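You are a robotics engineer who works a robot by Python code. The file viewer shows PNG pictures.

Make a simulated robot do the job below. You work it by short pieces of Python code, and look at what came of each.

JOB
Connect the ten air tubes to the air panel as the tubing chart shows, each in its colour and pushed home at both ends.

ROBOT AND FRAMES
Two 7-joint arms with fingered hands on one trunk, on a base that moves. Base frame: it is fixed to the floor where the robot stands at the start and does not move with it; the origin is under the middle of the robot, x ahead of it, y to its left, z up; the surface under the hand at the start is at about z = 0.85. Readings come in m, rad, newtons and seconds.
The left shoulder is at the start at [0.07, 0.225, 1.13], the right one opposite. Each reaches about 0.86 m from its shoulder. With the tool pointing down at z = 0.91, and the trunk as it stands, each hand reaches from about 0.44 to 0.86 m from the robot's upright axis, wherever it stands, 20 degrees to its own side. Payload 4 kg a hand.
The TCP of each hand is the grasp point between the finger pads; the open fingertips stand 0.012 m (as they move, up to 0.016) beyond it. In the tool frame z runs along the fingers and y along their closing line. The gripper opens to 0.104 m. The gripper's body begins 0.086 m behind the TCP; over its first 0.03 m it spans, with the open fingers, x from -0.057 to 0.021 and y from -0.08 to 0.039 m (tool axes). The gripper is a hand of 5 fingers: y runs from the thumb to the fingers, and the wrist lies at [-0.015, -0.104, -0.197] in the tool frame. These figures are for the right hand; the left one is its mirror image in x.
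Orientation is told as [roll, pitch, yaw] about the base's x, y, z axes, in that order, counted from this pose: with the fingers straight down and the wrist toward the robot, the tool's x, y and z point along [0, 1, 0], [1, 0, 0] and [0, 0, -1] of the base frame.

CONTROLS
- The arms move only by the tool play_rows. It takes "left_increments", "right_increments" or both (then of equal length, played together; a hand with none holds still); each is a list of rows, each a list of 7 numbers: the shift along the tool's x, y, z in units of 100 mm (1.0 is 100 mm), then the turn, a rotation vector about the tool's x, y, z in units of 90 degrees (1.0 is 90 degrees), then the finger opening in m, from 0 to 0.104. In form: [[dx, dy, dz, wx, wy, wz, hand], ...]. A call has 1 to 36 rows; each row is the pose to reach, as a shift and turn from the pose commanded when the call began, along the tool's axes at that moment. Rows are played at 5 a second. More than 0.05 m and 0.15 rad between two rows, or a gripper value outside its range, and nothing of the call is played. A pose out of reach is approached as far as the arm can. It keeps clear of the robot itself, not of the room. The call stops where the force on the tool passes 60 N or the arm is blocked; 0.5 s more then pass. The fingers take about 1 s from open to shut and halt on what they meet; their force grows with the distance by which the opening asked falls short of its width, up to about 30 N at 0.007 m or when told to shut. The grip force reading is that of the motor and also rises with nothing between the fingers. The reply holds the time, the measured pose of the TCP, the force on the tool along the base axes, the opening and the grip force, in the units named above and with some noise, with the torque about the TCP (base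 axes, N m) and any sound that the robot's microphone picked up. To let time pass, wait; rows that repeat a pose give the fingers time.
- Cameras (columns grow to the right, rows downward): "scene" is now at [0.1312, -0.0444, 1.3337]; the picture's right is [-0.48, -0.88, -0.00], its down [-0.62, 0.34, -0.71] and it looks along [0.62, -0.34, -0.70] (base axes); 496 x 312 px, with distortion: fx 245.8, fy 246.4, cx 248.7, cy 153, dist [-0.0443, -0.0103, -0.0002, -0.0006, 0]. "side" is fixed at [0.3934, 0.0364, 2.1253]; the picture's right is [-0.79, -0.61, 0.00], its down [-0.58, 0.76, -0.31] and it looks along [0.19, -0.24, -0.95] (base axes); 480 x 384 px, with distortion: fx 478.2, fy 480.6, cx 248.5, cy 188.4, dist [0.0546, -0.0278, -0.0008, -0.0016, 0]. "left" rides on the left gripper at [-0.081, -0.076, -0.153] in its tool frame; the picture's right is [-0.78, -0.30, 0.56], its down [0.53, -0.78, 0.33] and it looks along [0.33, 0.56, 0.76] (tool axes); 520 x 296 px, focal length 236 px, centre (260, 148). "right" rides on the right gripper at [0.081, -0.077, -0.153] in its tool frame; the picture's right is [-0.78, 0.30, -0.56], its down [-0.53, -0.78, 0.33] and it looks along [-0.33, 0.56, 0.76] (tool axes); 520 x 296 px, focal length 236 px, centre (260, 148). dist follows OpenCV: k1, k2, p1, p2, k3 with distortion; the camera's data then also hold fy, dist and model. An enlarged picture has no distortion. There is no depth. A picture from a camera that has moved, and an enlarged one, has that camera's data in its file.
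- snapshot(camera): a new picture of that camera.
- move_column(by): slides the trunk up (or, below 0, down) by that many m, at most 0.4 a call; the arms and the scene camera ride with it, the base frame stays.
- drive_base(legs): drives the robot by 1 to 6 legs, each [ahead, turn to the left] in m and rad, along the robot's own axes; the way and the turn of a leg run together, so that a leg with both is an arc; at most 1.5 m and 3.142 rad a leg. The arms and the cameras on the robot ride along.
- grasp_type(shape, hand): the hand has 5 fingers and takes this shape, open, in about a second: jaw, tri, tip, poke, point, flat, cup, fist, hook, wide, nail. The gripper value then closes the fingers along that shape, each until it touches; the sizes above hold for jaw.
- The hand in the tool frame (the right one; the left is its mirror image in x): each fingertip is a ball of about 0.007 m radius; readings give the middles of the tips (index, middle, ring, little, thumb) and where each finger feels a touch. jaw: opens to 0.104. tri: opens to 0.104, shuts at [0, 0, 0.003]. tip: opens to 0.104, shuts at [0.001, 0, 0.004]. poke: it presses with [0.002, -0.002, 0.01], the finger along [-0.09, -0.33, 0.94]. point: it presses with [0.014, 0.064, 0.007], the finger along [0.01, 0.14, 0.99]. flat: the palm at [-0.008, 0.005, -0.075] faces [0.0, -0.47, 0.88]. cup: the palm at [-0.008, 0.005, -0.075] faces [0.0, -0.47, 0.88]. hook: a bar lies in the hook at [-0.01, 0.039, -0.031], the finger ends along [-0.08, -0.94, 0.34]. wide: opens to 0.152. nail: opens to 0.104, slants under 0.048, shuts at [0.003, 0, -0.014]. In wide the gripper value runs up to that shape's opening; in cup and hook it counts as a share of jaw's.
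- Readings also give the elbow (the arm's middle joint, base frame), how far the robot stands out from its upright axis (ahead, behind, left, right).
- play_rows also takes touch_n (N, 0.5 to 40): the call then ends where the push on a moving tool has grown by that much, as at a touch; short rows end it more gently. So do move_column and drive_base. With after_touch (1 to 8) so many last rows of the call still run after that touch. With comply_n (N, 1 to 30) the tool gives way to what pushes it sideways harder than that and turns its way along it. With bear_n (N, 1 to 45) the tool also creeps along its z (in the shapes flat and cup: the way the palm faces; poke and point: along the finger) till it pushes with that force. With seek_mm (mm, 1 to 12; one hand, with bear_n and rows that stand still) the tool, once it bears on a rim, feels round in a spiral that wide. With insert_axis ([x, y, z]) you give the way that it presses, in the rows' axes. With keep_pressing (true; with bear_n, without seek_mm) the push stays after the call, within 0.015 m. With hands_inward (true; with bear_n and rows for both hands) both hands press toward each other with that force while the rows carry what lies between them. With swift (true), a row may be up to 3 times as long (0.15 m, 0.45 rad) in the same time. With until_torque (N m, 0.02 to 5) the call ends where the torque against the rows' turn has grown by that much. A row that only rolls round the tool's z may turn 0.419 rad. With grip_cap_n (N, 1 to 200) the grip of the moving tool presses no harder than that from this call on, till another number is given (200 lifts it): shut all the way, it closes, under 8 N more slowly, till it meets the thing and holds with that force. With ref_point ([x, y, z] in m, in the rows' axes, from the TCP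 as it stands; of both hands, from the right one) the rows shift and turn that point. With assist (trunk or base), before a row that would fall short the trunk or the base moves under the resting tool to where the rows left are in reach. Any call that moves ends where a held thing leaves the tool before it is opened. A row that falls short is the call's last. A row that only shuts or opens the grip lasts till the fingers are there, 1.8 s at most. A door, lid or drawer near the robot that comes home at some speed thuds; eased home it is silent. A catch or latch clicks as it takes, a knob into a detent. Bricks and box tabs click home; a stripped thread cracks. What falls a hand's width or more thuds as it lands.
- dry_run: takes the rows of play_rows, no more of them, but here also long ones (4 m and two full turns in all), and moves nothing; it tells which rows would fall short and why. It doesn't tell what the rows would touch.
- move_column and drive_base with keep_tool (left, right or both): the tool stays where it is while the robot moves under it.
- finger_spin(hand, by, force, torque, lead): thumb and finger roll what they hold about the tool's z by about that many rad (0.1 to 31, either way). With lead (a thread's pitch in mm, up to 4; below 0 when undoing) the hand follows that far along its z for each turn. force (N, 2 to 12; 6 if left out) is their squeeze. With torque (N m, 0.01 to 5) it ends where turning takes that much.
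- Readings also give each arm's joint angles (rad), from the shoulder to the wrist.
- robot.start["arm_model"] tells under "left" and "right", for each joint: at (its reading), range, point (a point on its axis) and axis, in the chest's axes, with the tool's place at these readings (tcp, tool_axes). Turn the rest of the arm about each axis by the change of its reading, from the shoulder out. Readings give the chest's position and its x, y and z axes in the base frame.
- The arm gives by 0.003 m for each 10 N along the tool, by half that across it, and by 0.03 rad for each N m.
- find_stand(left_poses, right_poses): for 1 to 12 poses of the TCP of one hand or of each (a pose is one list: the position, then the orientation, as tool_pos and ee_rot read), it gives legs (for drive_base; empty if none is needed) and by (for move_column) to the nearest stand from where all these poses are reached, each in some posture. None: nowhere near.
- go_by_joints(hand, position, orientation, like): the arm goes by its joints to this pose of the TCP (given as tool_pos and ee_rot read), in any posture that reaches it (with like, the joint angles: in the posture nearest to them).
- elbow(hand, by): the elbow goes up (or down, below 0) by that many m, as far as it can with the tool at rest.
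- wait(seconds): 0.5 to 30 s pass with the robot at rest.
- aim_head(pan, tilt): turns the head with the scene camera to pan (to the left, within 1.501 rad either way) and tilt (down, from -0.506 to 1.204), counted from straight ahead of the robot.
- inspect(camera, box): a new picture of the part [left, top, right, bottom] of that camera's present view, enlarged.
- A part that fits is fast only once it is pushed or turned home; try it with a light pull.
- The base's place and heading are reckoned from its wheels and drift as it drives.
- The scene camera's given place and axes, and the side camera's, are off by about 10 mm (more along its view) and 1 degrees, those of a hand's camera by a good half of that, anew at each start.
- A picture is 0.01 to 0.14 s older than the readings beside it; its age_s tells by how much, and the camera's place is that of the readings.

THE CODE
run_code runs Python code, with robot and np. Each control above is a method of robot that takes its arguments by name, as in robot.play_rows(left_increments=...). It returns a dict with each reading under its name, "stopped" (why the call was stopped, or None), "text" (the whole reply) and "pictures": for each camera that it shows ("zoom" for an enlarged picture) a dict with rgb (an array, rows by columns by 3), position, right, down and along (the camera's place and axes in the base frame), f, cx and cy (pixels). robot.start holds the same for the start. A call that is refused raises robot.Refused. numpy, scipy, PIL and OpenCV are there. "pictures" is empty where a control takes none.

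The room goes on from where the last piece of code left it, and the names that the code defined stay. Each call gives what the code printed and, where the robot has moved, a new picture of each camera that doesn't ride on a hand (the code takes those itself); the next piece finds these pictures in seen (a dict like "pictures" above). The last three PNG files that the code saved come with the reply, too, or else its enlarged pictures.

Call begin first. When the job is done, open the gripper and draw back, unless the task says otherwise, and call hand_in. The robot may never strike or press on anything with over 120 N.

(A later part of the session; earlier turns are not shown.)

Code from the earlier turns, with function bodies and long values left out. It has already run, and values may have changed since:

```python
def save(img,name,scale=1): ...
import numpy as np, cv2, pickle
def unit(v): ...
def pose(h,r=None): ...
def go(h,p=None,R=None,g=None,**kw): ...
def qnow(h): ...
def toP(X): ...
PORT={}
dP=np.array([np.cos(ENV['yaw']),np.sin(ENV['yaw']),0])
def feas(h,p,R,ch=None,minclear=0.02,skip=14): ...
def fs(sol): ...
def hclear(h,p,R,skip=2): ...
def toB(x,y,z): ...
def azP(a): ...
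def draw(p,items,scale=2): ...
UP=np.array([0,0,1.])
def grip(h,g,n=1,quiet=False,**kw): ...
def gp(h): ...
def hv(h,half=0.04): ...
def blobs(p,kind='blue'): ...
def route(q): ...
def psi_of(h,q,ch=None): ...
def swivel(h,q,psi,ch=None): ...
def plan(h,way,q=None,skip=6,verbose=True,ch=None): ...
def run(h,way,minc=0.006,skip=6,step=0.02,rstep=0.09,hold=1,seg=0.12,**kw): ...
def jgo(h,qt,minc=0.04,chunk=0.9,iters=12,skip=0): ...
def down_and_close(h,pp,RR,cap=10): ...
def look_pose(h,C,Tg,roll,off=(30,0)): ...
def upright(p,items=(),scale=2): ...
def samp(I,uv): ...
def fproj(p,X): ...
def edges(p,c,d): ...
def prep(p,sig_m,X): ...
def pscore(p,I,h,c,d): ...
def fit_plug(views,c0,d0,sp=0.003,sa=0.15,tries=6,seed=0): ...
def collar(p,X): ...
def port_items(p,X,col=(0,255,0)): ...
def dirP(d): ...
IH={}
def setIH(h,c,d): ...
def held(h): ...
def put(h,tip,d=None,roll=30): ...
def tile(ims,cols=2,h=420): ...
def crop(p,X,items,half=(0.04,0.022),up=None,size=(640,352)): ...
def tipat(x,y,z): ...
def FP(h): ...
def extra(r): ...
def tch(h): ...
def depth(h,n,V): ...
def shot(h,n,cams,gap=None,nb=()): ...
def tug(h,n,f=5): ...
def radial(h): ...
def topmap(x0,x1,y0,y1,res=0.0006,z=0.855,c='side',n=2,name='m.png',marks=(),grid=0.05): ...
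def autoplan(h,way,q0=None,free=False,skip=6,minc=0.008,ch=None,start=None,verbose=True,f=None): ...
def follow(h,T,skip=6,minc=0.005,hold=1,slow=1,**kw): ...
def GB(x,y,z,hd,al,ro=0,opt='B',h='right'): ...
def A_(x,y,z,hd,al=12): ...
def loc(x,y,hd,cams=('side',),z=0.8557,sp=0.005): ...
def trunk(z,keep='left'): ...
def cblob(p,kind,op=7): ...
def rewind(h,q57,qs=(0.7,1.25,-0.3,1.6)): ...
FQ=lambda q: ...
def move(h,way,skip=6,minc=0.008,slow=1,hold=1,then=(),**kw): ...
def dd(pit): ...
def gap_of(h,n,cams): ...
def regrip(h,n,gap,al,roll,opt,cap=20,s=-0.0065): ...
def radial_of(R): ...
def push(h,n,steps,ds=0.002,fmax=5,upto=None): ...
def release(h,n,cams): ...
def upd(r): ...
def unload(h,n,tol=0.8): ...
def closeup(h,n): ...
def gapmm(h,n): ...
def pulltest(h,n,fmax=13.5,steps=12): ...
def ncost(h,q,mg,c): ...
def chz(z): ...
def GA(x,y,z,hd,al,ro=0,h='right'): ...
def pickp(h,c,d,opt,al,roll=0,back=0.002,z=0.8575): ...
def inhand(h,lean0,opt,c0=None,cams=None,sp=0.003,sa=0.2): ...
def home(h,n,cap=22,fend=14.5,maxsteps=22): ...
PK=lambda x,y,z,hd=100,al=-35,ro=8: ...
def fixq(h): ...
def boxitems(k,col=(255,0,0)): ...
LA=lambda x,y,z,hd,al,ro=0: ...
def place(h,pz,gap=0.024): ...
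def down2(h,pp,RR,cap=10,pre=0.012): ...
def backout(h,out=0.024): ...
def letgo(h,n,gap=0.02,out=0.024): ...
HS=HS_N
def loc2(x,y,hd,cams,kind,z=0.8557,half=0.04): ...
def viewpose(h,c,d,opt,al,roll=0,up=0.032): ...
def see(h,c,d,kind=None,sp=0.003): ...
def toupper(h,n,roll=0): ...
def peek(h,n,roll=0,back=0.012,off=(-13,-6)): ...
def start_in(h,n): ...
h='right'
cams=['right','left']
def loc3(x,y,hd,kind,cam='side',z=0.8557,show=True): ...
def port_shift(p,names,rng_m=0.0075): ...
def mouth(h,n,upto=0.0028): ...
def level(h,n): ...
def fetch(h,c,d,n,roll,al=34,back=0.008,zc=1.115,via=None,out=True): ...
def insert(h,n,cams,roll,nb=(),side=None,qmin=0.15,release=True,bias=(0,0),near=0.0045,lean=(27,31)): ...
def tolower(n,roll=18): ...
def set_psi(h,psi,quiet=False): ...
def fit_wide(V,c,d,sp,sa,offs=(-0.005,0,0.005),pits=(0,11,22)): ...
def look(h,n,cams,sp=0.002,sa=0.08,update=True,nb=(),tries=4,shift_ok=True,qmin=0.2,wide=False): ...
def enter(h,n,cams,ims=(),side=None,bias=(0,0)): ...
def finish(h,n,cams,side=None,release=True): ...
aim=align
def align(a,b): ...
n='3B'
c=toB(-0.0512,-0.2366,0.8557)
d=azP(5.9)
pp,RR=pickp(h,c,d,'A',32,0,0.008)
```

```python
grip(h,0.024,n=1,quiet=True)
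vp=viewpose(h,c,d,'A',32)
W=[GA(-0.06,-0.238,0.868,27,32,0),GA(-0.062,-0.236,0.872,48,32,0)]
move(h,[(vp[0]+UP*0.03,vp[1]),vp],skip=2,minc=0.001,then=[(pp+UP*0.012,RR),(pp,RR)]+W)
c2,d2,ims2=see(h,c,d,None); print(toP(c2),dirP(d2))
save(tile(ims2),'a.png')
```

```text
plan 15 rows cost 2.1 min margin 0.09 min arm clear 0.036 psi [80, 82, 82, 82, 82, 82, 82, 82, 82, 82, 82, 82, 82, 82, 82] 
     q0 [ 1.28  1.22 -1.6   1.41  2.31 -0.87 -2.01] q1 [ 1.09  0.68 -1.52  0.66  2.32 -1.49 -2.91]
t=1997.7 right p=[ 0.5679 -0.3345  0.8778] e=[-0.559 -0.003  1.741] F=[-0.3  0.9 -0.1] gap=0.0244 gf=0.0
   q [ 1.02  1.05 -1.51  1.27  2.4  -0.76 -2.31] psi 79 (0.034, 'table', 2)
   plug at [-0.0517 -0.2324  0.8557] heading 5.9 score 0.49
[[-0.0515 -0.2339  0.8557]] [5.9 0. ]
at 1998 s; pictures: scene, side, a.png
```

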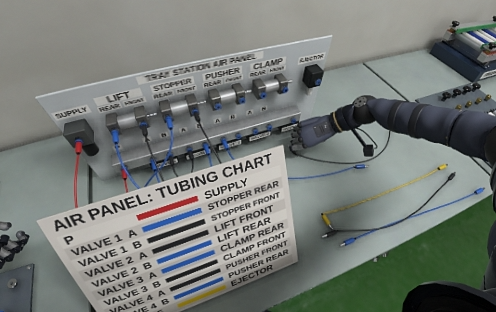

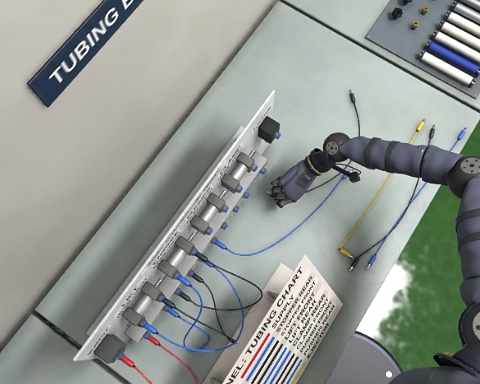

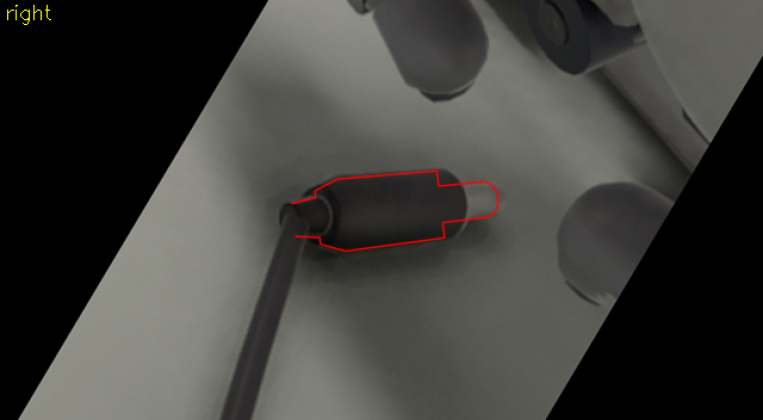

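```python
c=toB(-0.0514,-0.2348,0.8557); pp,RR=pickp(h,c,d,'A',32,0,0.008)
IH[h]=(np.array([-0.001,-0.0015,-0.009]),unit([-0.89,-0.02,0.45]))
i1=down2(h,pp,RR,cap=10)
W=[GA(-0.058,-0.23,0.868,27,32,0),GA(-0.058,-0.222,0.868,47,32,0)]
move(h,W,skip=2,slow=1.5,minc=0.002)
i2=draw(hv(h,0.06),[],1)
save(tile(i1+[i2]),'a.png')
```

```text
t=2002.1 right p=[ 0.5677 -0.3141  0.8466] e=[-0.558 -0.001  1.75 ] F=[-1.1 -0.2  0.6] gap=0.0239 gf=0.0
   right_touch: [[0.006, 0.015, -0.0068], -, -, -, -]
   stopped in row 10 (right hand): the force on the tool changed by as much as was asked; the commanded pose now lies on the row's line, as far along as the tool got
   off the wanted place mm (panel) [-1.7  0.7 -0.9]
t=2007.3 right p=[ 0.57   -0.3129  0.8596] e=[-0.558  0.     1.747] F=[-0.2 -0.1 -0.8] gap=0.0056 gf=4.9
   right_touch: [[0.0028, 0.003, -0.0125], -, -, -, [0.0045, -0.0081, -0.0127]]
   plan 9 rows cost 2.2 min margin 0.13 min arm clear 0.029 psi [78, 82, 82, 82, 82, 82, 82, 82, 82] 
     q0 [ 1.01  1.01 -1.53  1.26  2.4  -0.71 -2.32] q1 [ 1.1   0.69 -1.53  0.71  2.33 -1.44 -2.87]
t=2009.3 right p=[ 0.5652 -0.295   0.8574] e=[-0.563  0.     2.46 ] F=[-0.3  0.2  0.1] gap=0.0056 gf=4.8
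   right_touch: [[0.002, 0.003, -0.0115], -, -, -, [0.0019, -0.0079, -0.012]]
   q [ 1.09  0.69 -1.53  0.71  2.33 -1.44 -2.88] psi 82 (0.013, 'table', 2)
at 2009 s; pictures: scene, side, a.png
```

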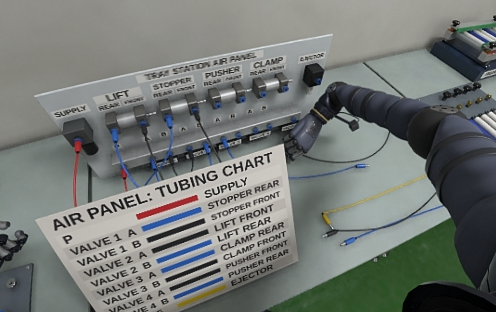

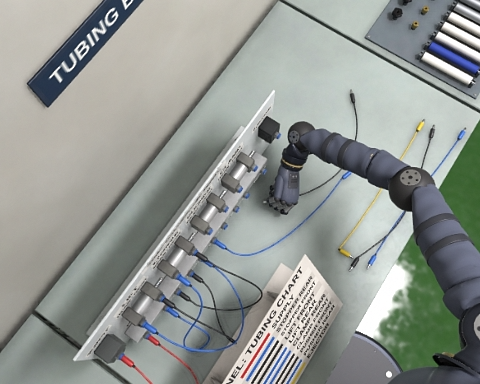

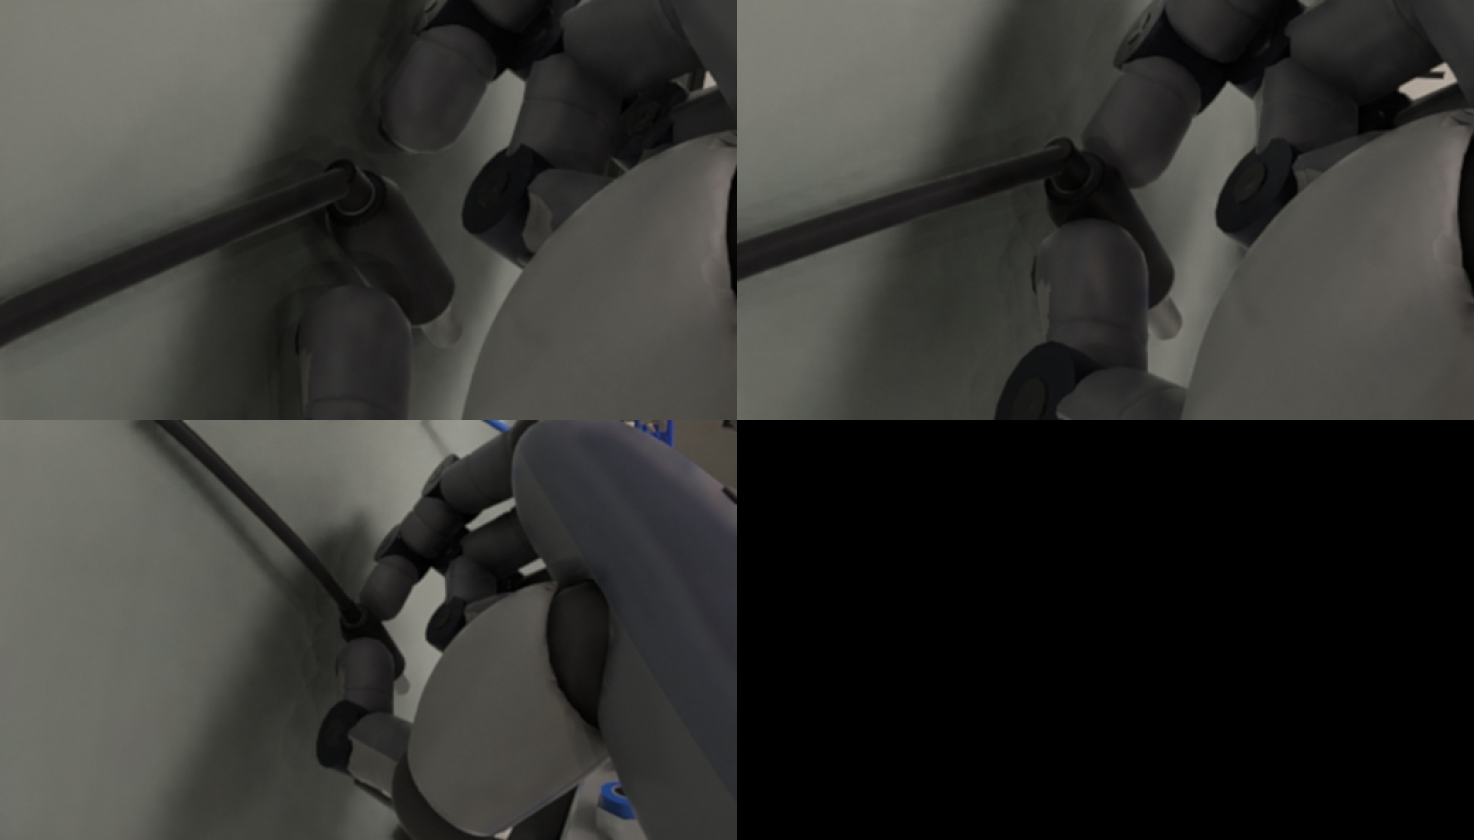

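```python
move(h,[GA(-0.058,-0.20,0.885,25,32,0),GA(-0.055,-0.17,0.91,8,31,6)],skip=2,slow=1.5,minc=0.002,then=tolower(n))
save(draw(hv(h,0.06),[],1),'b.png')
topmap(-0.43,0.05,-0.75,0.1,name='a.png')
```

```text
plan 13 rows cost 2.0 min margin 0.23 min arm clear 0.030 psi [82, 82, 82, 82, 82, 82, 82, 82, 82, 82, 90, 90, 90] 
     q0 [ 1.09  0.69 -1.53  0.71  2.33 -1.44 -2.88] q1 [ 1.    0.88 -1.43  1.48  2.37 -0.58 -1.91]
t=2012.7 right p=[ 0.5687 -0.2478  0.8995] e=[-0.541 -0.1    1.774] F=[ 0.6 -0.2  0.2] gap=0.0056 gf=4.8
   right_touch: [[0.0007, 0.0033, -0.0102], -, -, -, [0.0022, -0.008, -0.011]]
   q [ 1.07  0.99 -1.52  1.4   2.37 -0.7  -2.14] psi 82 (0.037, 'lports', 13)
at 2013 s; pictures: scene, side, b.png, a.png
```

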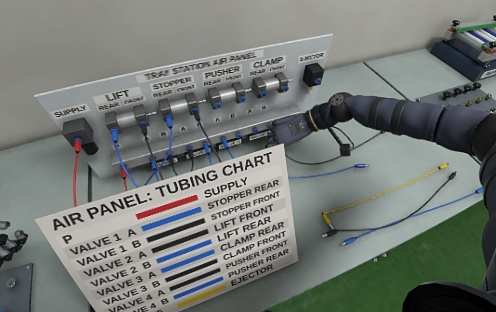

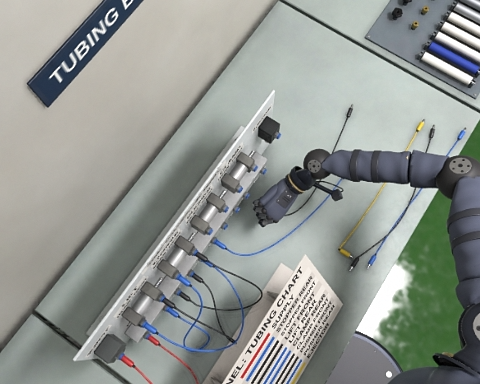

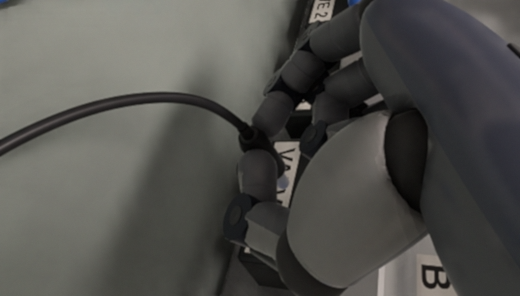

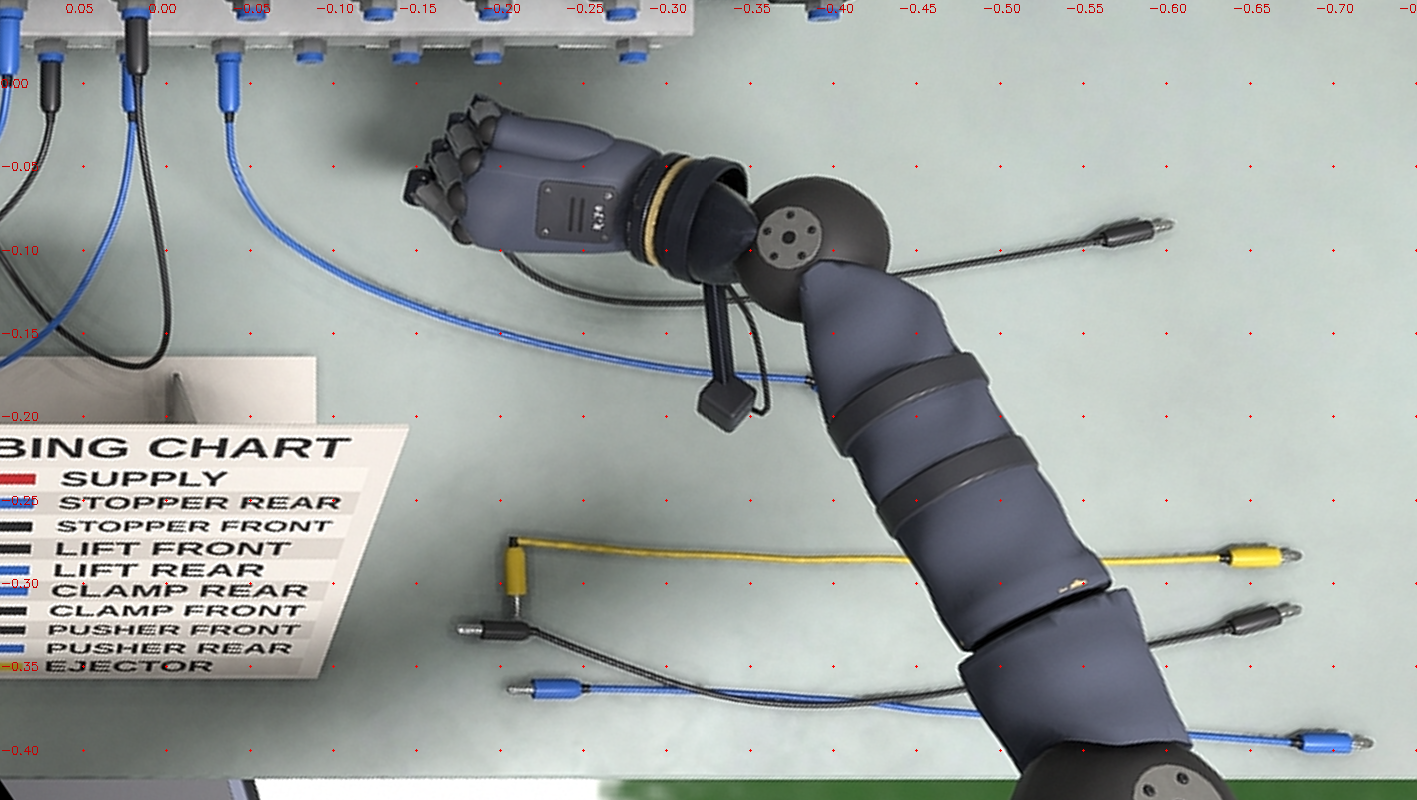

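```python
move(h,tolower(n),skip=2,slow=1.5,minc=0.002,then=[put(h,PORT[n]+dP*0.016,dP,18)])
ims,tip,V=look(h,n,cams,wide=True,qmin=0.15)
save(tile(ims),'a.png')
```

```text
plan 7 rows cost 0.5 min margin 0.30 min arm clear 0.065 psi [82, 82, 82, 90, 90, 90, 90] 
     q0 [ 1.07  0.99 -1.52  1.4   2.37 -0.7  -2.14] q1 [ 1.05  0.81 -1.46  1.35  2.43 -0.62 -1.95]
t=2014.2 right p=[ 0.5709 -0.1509  0.9228] e=[-0.471 -0.316  1.657] F=[-0.3 -0.7  0.1] gap=0.0056 gf=4.6
   right_touch: [[0.0019, 0.0022, -0.0097], -, -, -, [0.0026, -0.0072, -0.0104]]
   q [ 1.04  0.89 -1.5   1.48  2.44 -0.56 -1.95] psi 87 (0.017, 'plug3A', 2)
    right shift [-0.3 -4.6] q 0.28  left shift [-0.4 -3.5] q 0.37 
   tip-port mm [-10.6  -3.9  -1.5] yaw,pitch [-2.5 -1.8] score [0.683, 0.672]
   in hand [-0.0013 -0.0037 -0.0093] [-0.8844 -0.0685  0.4617] lean 27.5
at 2014 s; pictures: scene, side, a.png
```

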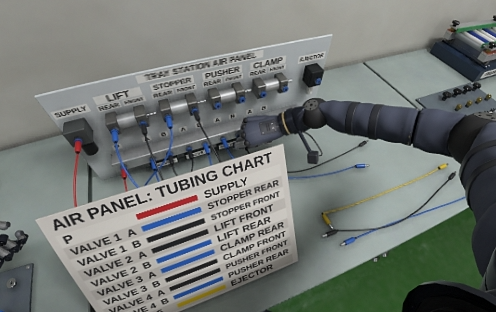

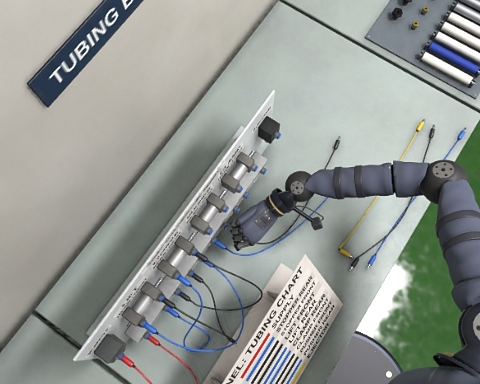

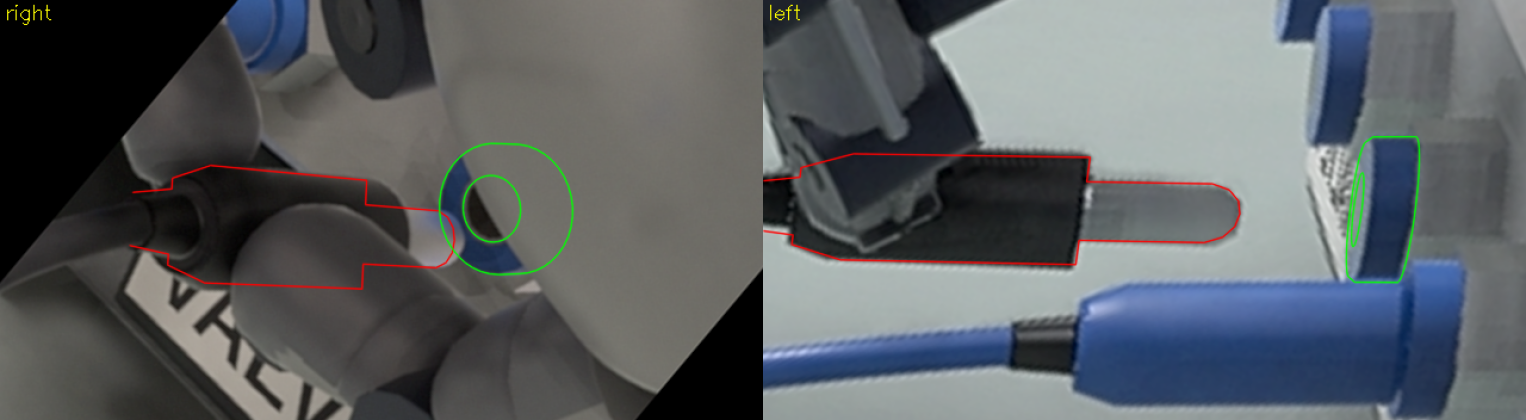

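```python
ims=aim(h,n,cams,18)
s=enter(h,n,cams,ims)
```

```text
right shift [ 0.3 -1.5] q 0.23  left shift [-0.6 -3.3] q 0.37 
   tip-port mm [-3.8  0.1  0.8] yaw,pitch [1.8 0.6] score [0.719, 0.719]
   in hand [-0.0023 -0.0036 -0.0095] [-0.8849 -0.0378  0.4643] lean 27.7
   mouth -0.7:0.0 | -0.8:-0.0 | 2.2:0.1 | 3.3:0.9
   level by mm [-0.   1.   0.3]
   push (mm:N) 5.4:2.5 | 6.2:4.7 | 7.8:3.4 | 9.5:5.2  F [-5.2 -1.3 -0.4] gf 12.8 gap 0.0054
at 2027 s; pictures: scene, side, a.png
```

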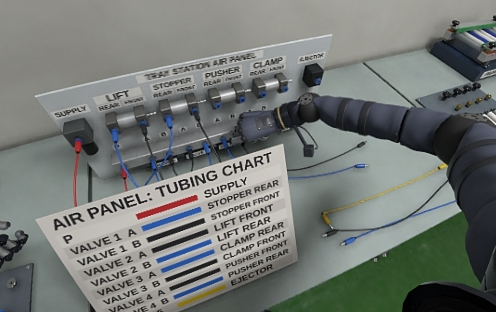

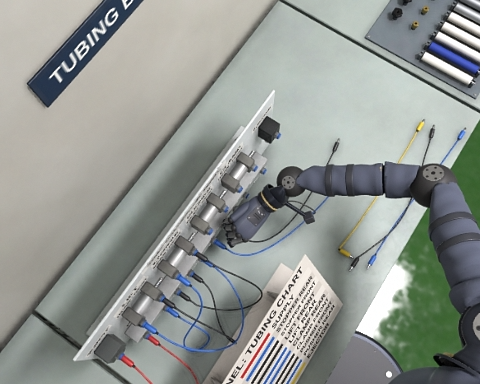

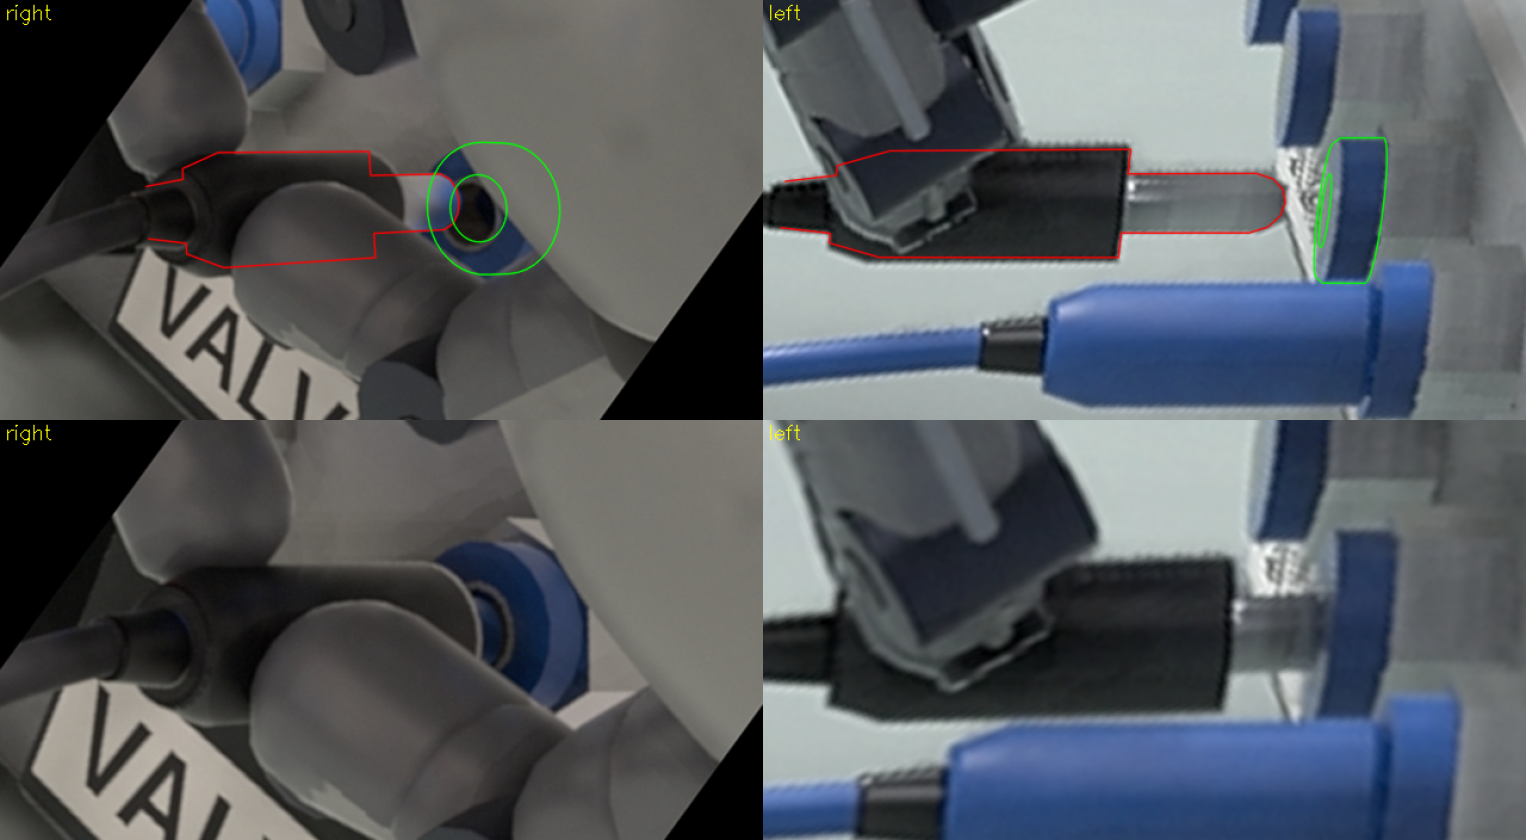

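```python
s=finish(h,n,cams)
if s:
    move(h,[GA(-0.06,-0.10,0.975,0,28,14),GA(-0.075,-0.18,1.0,0,28,5),GA(-0.05,-0.45,1.05,-10,28,0)],skip=2,minc=0.001)
    topmap(-0.43,0.05,-0.75,0.1,name='b.png')
```

```text
** 2033.9 heard: snap
   home (mm:N) 9.9:7.8 | 10.9:9.9 | 12.1:11.4 | 12.8:12.1 | 17.3:8.4 | 17.6:10.2 | 20.6:9.3* | 20.7:12.0* | 22.0:14.9*  F [-14.9  -1.3   1.9] gf 22.5 gap 0.0051
   unloaded [-0.6  1.1  1.6]
t=2042.0 right p=[ 0.5884 -0.1569  0.9456] e=[-0.505 -0.314  1.712] F=[-0.9  0.   1. ] gap=0.0205 gf=0.2
   q [ 1.058  0.869 -1.426  1.417  2.41  -0.663 -1.962] psi 91 (0.009, 'uports', 15)
   SNAP ['1A', '1B', '2A', '2B', '3A', '3B', 'LF', 'LR', 'P', 'SF', 'SR', 'SUP']
   plan 16 rows cost 0.7 min margin 0.30 min arm clear 0.075 psi [90, 90, 82, 82, 82, 82, 82, 82, 82, 82, 82, 82, 82, 82, 82, 82] 
     q0 [ 1.06  0.87 -1.43  1.42  2.41 -0.66 -1.96] q1 [ 1.44  1.17 -1.62  0.89  2.43 -1.19 -2.14]
t=2046.0 right p=[ 0.5949 -0.5305  1.038 ] e=[-0.482 -0.002  1.468] F=[0.1 0.1 0. ] gap=0.0205 gf=0.1
   q [ 1.34  1.16 -1.44  0.88  2.33 -1.22 -2.11] psi 88 (0.087, 'ej', 4)
at 2046 s; pictures: scene, side, a.png, b.png
```

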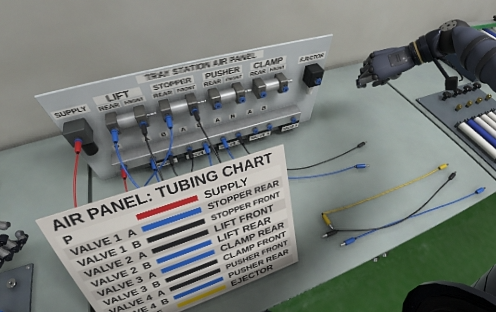

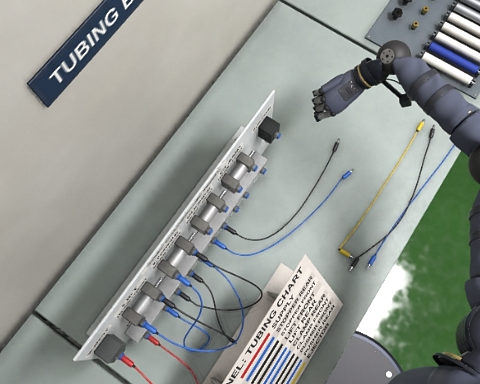

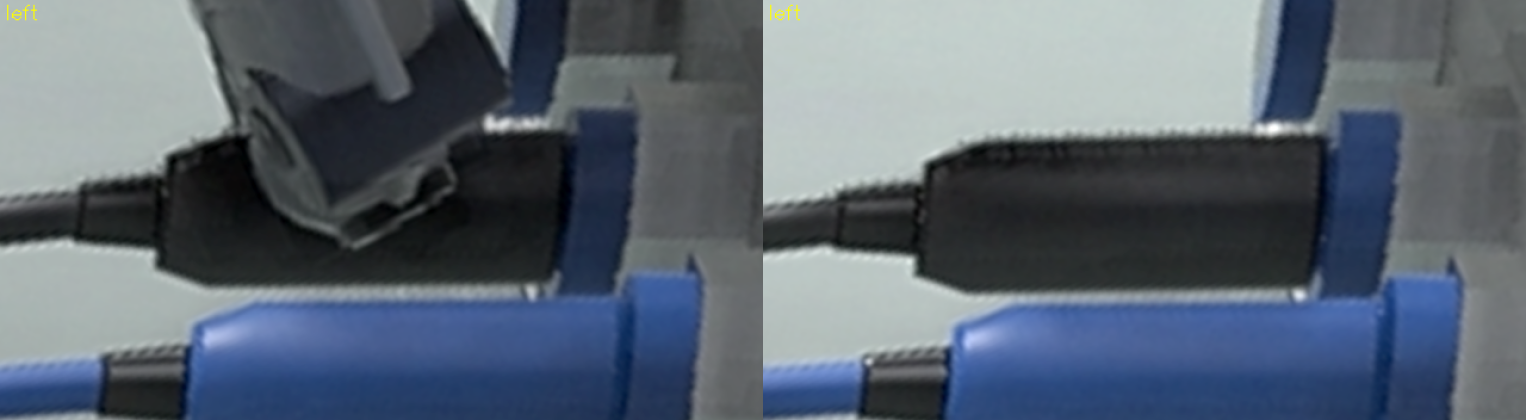

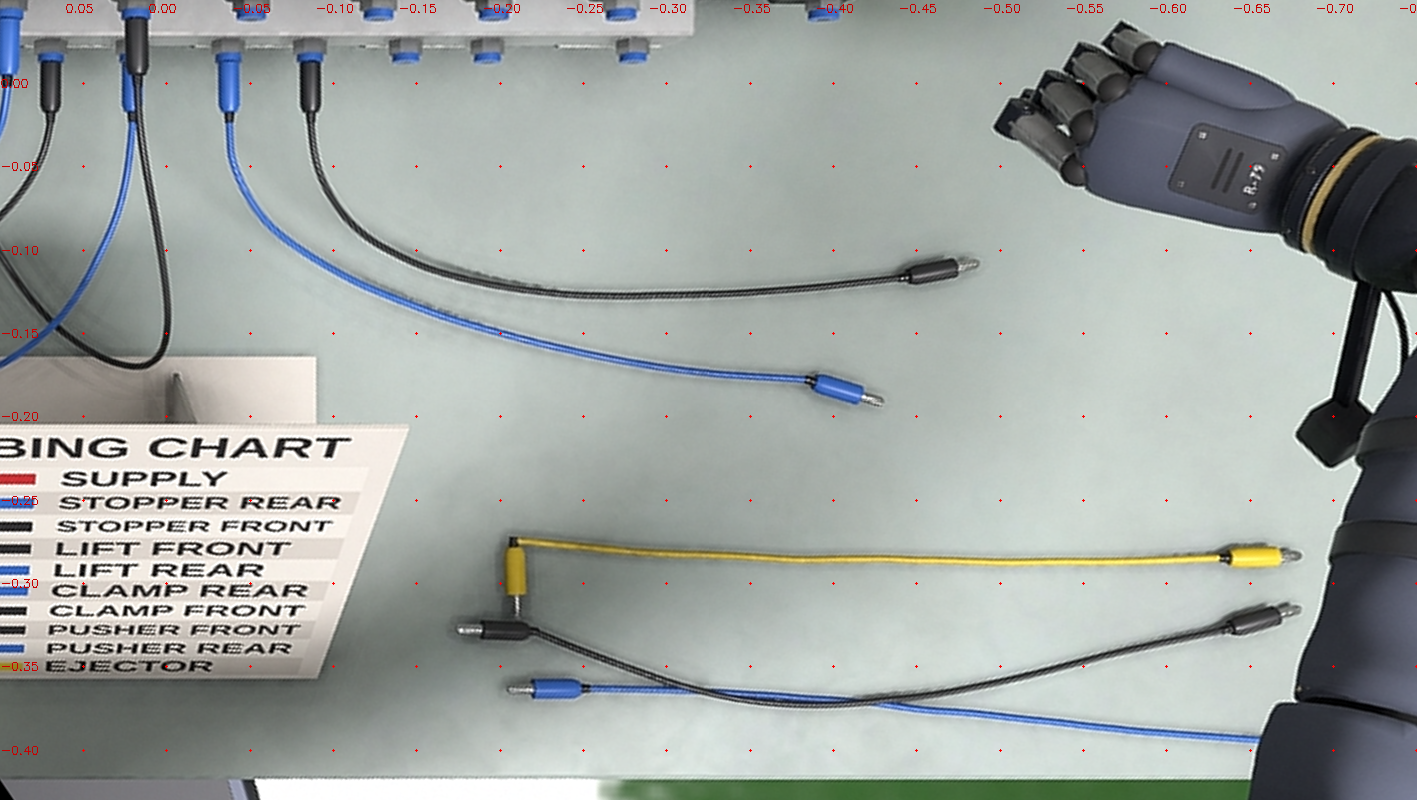

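```python
cy_,dy_,i1=loc3(-0.284,-0.652,-90,'yellow'); ck,dk,i2=loc3(-0.321,-0.654,-75,'black'); save(tile(i1+i2),'a.png')
for hd in (0,-15,-30):
    W=[GA(-0.20,-0.60,1.0,hd,12,0),GA(-0.303,-0.652,0.90,hd,3,0),GA(-0.303,-0.652,0.859,hd,3,0),GA(-0.25,-0.652,0.859,hd,3,0)]
    print(hd,hclear(h,*W[2],0)); T=autoplan(h,W,skip=2,minc=0.001,f=FQ)
print(gp(h), HS[:8].round(4))
```

```text
sleeve at [-0.2844 -0.6524  0.8557] heading -88.8 size [11.7 29.1]
   sleeve at [-0.3243 -0.651   0.8557] heading -75.0 size [ 7.9 26.6]
Traceback (most recent call last):
  File "code238", line 1, in <module>
    cy_,dy_,i1=loc3(-0.284,-0.652,-90,'yellow'); ck,dk,i2=loc3(-0.321,-0.654,-75,'black'); save(tile(i1+i2),'a.png')
                                                          ~~~~^^^^^^^^^^^^^^^^^^^^^^^^^^^
  File "code188", line 15, in loc3
    if not(9.5<sz[0]<13 and 24<sz[1]<31): save(tile(ims+[im]),'a.png'); raise Halt('odd sleeve size')
                                                                        ^^^^^^^^^^^^^^^^^^^^^^^^^^^^^
Halt: odd sleeve size
at 2046 s; pictures: a.png
```

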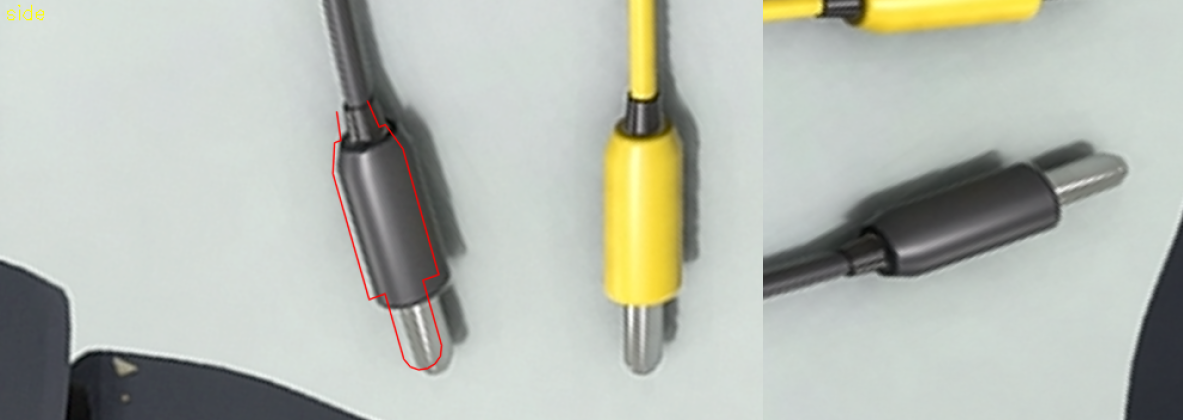

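```python
for hd in (0,-15,-30):
    W=[GA(-0.20,-0.60,1.0,hd,12,0),GA(-0.303,-0.65,0.90,hd,3,0),GA(-0.303,-0.65,0.859,hd,3,0),GA(-0.25,-0.65,0.859,hd,3,0)]
    print(hd,hclear(h,*W[2],0)); T=autoplan(h,W,skip=2,minc=0.001,f=FQ)
print(gp(h), HS[:8].round(4))
```

```text
0 (0.002, 'table', 1)
   no posture at row 5 of 19 [-0.1355 -0.5428  1.0061]
-15 (0.002, 'table', 1)
   no posture at row 6 of 19 [-0.1548 -0.5627  0.9998]
-30 (0.002, 'table', 1)
   no posture at row 9 of 19 [-0.2112 -0.61    0.9702]
[ 0.0035 -0.0015 -0.014 ] [[ 0.003  0.012 -0.014  0.007]
 [ 0.003 -0.014 -0.015  0.008]
 [ 0.004  0.03  -0.018  0.008]
 [ 0.004 -0.039 -0.021  0.009]
 [ 0.006  0.045 -0.039  0.009]
 [ 0.004 -0.05  -0.052  0.014]
 [ 0.008  0.035 -0.06   0.011]
 [ 0.008  0.022 -0.085  0.015]]
at 2046 s; pictures: none, as the robot has not moved
```

```python
for z in (1.29,1.2):
  for al in (3,15,30):
    print(z,al,' | '.join('%d: '%hd+fs(feas(h,*GA(-0.303,-0.65,0.862,hd,al,0),ch=chz(z),minclear=0.01)) for hd in (0,-30,-55,-75,-120,-160)))
```

```text
1.29 3 0:                                | -30:                                | -55:                                | -75: N[-150, 150]#14P[-120, 150]#14 | -120: N[-150, 150]#15P[-105, 150]#12 | -160: N[-150, 150]#16P[-150, 120]#14
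1.29 15 0:                                | -30:                                | -55: N[-150, 150]#14P[-105, 150]#13 | -75: N[-150, 150]#15P[-105, 150]#13 | -120: N[-150, 150]#16P[-105, 150]#10 | -160: N[-150, 150]#16P[-150, 105]#13
1.29 30 0:                                | -30:                                | -55: N[-150, 150]#14P[-105, 150]#13 | -75: N[-150, 150]#15P[ -90, 150]#12 | -120: N[-150, 150]#16P[ -90, 105]#8  | -160: N[-150, 150]#16P[-120,  90]#10
1.2 3 0:                                | -30:                                | -55:                                | -75: N[-150, 150]#15P[-120, 150]#14 | -120: N[-150, 150]#27P[-120, 150]#20 | -160: N[-150, 150]#22P[-150, 135]#21
1.2 15 0:                                | -30:                                | -55: N[-150, 150]#15P[-120, 150]#14 | -75: N[-150, 150]#20P[-105, 150]#20 | -120: N[-150, 150]#27P[-120, 150]#21 | -160: N[-150, 150]#21P[-150, 120]#19
1.2 30 0:                                | -30: N[-150, 150]#11P[-105, 150]#13 | -55: N[-150, 150]#18P[-105, 150]#22 | -75: N[-150, 150]#20P[-105, 150]#25 | -120: N[-150, 150]#21P[-120, 135]#15 | -160: N[-150, 150]#19P[-150, 105]#17
at 2046 s; pictures: none, as the robot has not moved
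```

```python
grip(h,0.0,n=3,quiet=True,grip_cap_n=6)
W=[GA(-0.15,-0.58,1.03,-60,24,0),GA(-0.27,-0.62,0.98,-120,18,0),GA(-0.306,-0.615,0.93,-170,12,0),GA(-0.306,-0.615,0.885,-170,12,0)]
W2=[GA(-0.306,-0.615,0.859,-170,12,0),GA(-0.301,-0.642,0.859,-175,12,0),GA(-0.245,-0.645,0.859,-175,12,0)]
move(h,W,skip=2,minc=0.001,then=W2)
save(draw(hv(h,0.06),[],1),'b.png')
topmap(-0.43,-0.15,-0.78,-0.45,res=0.0003,name='a.png')
```

```text
plan 33 rows cost 4.2 min margin 0.30 min arm clear 0.164 psi [87, 97, 97, 97, 97, 97, 97, 90, 82, 82, 82] 
     q0 [ 1.34  1.17 -1.45  0.89  2.33 -1.22 -2.11] q1 [ 0.51  1.19 -0.87  0.97  0.71 -1.1   1.36]
t=2062.0 right p=[ 0.334  -0.7169  0.8709] e=[-0.205 -0.005 -1.33 ] F=[ 0.3  0.3 -0.1] gap=0.0 gf=5.7
   q [-0.32  1.3  -0.06  1.4   0.62 -1.16  1.41] psi 82 (0.031, 'table', 2)
at 2062 s; pictures: scene, side, b.png, a.png
```

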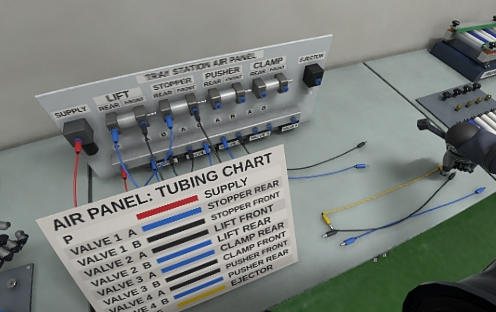

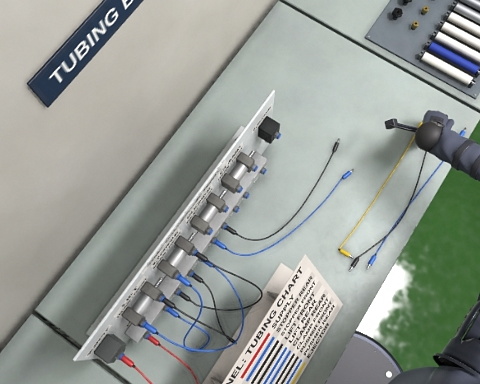

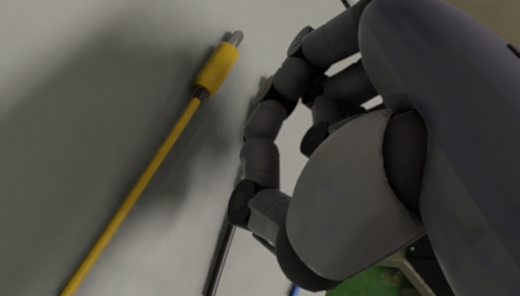

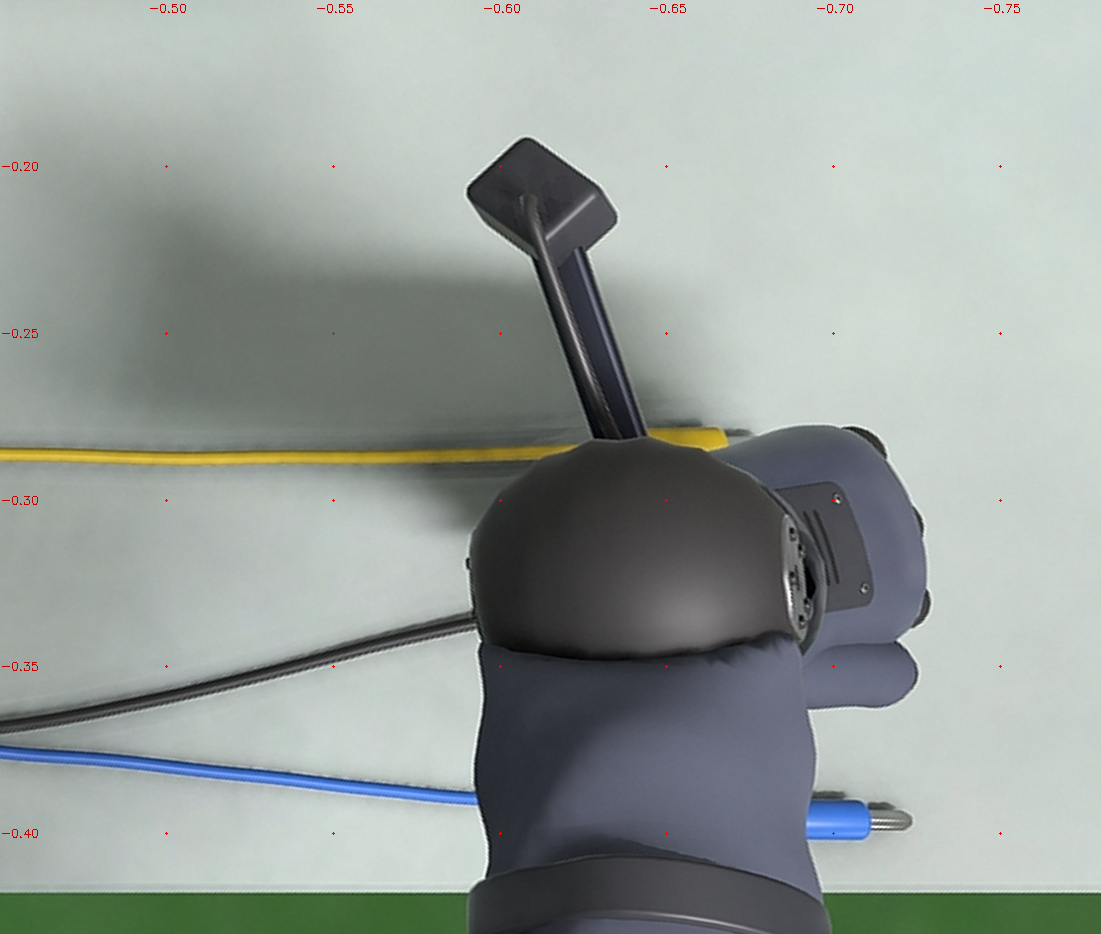

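```python
go(h,*GA(-0.306,-0.615,0.868,-170,12,0),step=0.006,hold=2,quiet=True)
r=go(h,*GA(-0.306,-0.615,0.848,-170,12,0),step=0.0015,touch_n=2.0,quiet=True); zt=toP(pose(h)[0]+pose(h)[1]@gp(h))[0]; print(zt,r['stopped'])
z0=zt[2]+0.0015
run(h,[GA(-0.306,-0.615,z0,-170,12,0),GA(-0.30,-0.64,z0,-175,12,0),GA(-0.245,-0.645,z0,-175,12,0)],skip=2,step=0.005,minc=-0.003,touch_n=5)
run(h,[GA(-0.255,-0.645,z0+0.004,-175,12,0),GA(-0.26,-0.645,0.92,-170,12,0)],skip=2,step=0.01,minc=-0.003)
c=toB(-0.3226,-0.6525,0.8557); d=azP(-75); vp=viewpose(h,c,d,'A',26); pp,RR=pickp(h,c,d,'A',26,0,0.006)
move(h,[GA(-0.30,-0.645,0.93,-120,20,0),(vp[0]+UP*0.02,vp[1]),vp],skip=2,minc=0.001,then=[(pp+UP*0.012,RR),(pp,RR)])
c2,d2,ims2=see(h,c,d,None); print(toP(c2),dirP(d2))
save(tile(ims2+[draw(hv(h,0.08),[],1)]),'a.png')
```

```text
t=2065.7 right p=[ 0.3334 -0.7169  0.8449] e=[-0.214  0.001 -1.327] F=[-0.6  0.2  0.4] gap=0.0 gf=5.7
   stopped in row 10 (right hand): the force on the tool changed by as much as was asked; the commanded pose now lies on the row's line, as far along as the tool got
[-0.3061 -0.6156  0.8578] stopped in row 10 (right hand): the force on the tool changed by as much as was asked; the commanded pose now lies on the row's line, as far along as the tool got
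t=2071.1 right p=[ 0.3971 -0.7428  0.8464] e=[-0.21  -0.006 -1.425] F=[0.  0.  0.2] gap=0.0 gf=5.9
   q [ 0.291  1.025 -0.288  0.963  0.4   -1.211  1.189] psi 107 (0.005, 'table', 2)
t=2073.7 right p=[ 0.3824 -0.7433  0.9059] e=[-0.21  -0.005 -1.332] F=[ 0.4 -1.1  0. ] gap=0.0 gf=6.1
   q [ 0.063  1.206 -0.161  1.215  0.562 -1.251  1.169] psi 98 (0.064, 'table', 2)
   plan 21 rows cost 2.8 min margin 0.30 min arm clear 0.152 psi [97, 90, 90, 90, 90, 90, 97, 97, 97, 97, 97] 
     q0 [ 0.06  1.21 -0.16  1.22  0.56 -1.25  1.17] q1 [-0.53  1.02  0.47  1.04  1.85 -0.64 -1.62]
t=2081.1 right p=[ 0.3085 -0.7515  0.8781] e=[-0.446  0.     0.33 ] F=[0.2 0.1 0.3] gap=0.0 gf=6.3
   q [-0.65  0.97  0.68  1.17  1.72 -0.73 -1.52] psi 102 (0.034, 'table', 2)
   plug at [-0.3227 -0.648   0.8557] heading -56.2 score 0.38
[[-0.3242 -0.6484  0.8557]] [-56.2   0. ]
at 2081 s; pictures: scene, side, a.png
```

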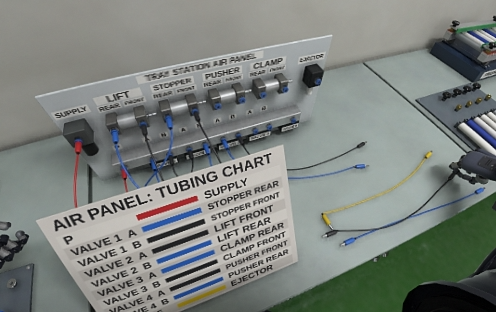

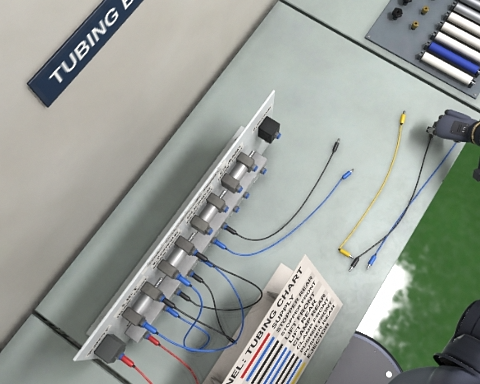

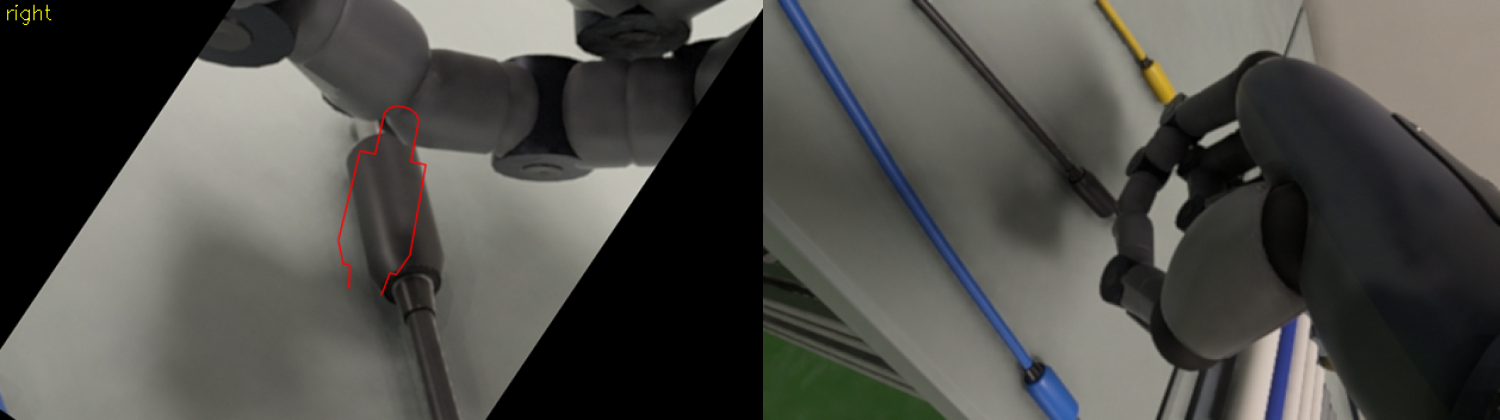

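```python
grip(h,0.024,n=4,quiet=True)
c2,d2,ims2=see(h,c,d,None); print(toP(c2),dirP(d2))
save(tile(ims2),'a.png')
for (x,y,z) in [(-0.305,-0.52,1.15),(-0.29,-0.43,1.28),(-0.27,-0.38,1.39),(-0.22,-0.40,1.39)]:
  for zc in (1.29,1.43):
    print((x,y,z),zc,' | '.join('%d/%d: '%(hd,al)+fs(feas(h,*GA(x,y,z,hd,al,5),ch=chz(zc),minclear=0.01)) for hd,al in ((-75,40),(-55,50),(-30,50))))
```

```text
plug at [-0.3206 -0.6463  0.8557] heading -75.6 score 0.59
[[-0.322  -0.6467  0.8557]] [-75.6   0. ]
(-0.305, -0.52, 1.15) 1.29 -75/40: N[ -90, 150]#15P[ -90, 150]#17 | -55/50: N[ -60, 150]#16P[ -60, 150]#17 | -30/50: N[ -45, 150]#15P[ -45, 150]#19
(-0.305, -0.52, 1.15) 1.43 -75/40: N[-150, 150]#24P[-150, 150]#21 | -55/50: N[-150, 150]#21P[-150, 150]#21 | -30/50: N[ -60, 150]#19P[ -60, 150]#21
(-0.29, -0.43, 1.28) 1.29 -75/40: N[ -75, 150]#11P[ -75, 150]#11 | -55/50: N[  75, 150]#8 P[ -60, 150]#12 | -30/50: N[ -30, 150]#9 P[ -30, 150]#11
(-0.29, -0.43, 1.28) 1.43 -75/40: N[ -90, 150]#16P[ -90, 150]#15 | -55/50: N[ -60, 150]#14P[ -60, 150]#14 | -30/50: N[ -45, 150]#14P[ -45, 150]#16
(-0.27, -0.38, 1.39) 1.29 -75/40: N[ -75, 135]#6 P[ -75,  75]#2  | -55/50: N[ -60, 150]#10P[ -60, 150]#10 | -30/50: N[  90, 150]#6 P[ -30, 150]#8 
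(-0.27, -0.38, 1.39) 1.43 -75/40: N[ -90, 150]#13P[ -90, 150]#9  | -55/50: N[ -30, 150]#11P[ -60, 150]#13 | -30/50: N[ -45, 150]#11P[ -45, 150]#12
(-0.22, -0.4, 1.39) 1.29 -75/40: N[ -90, 135]#9 P[ -90, 135]#6  | -55/50: N[ -75, 150]#10P[ -75, 150]#10 | -30/50: N[  90, 150]#6 P[ -45, 150]#11
(-0.22, -0.4, 1.39) 1.43 -75/40: N[-105, 150]#15P[-105, 150]#11 | -55/50: N[ -75, 150]#12P[ -75, 150]#14 | -30/50: N[ -45, 150]#12P[ -45, 150]#13
at 2083 s; pictures: scene, side, a.png
```

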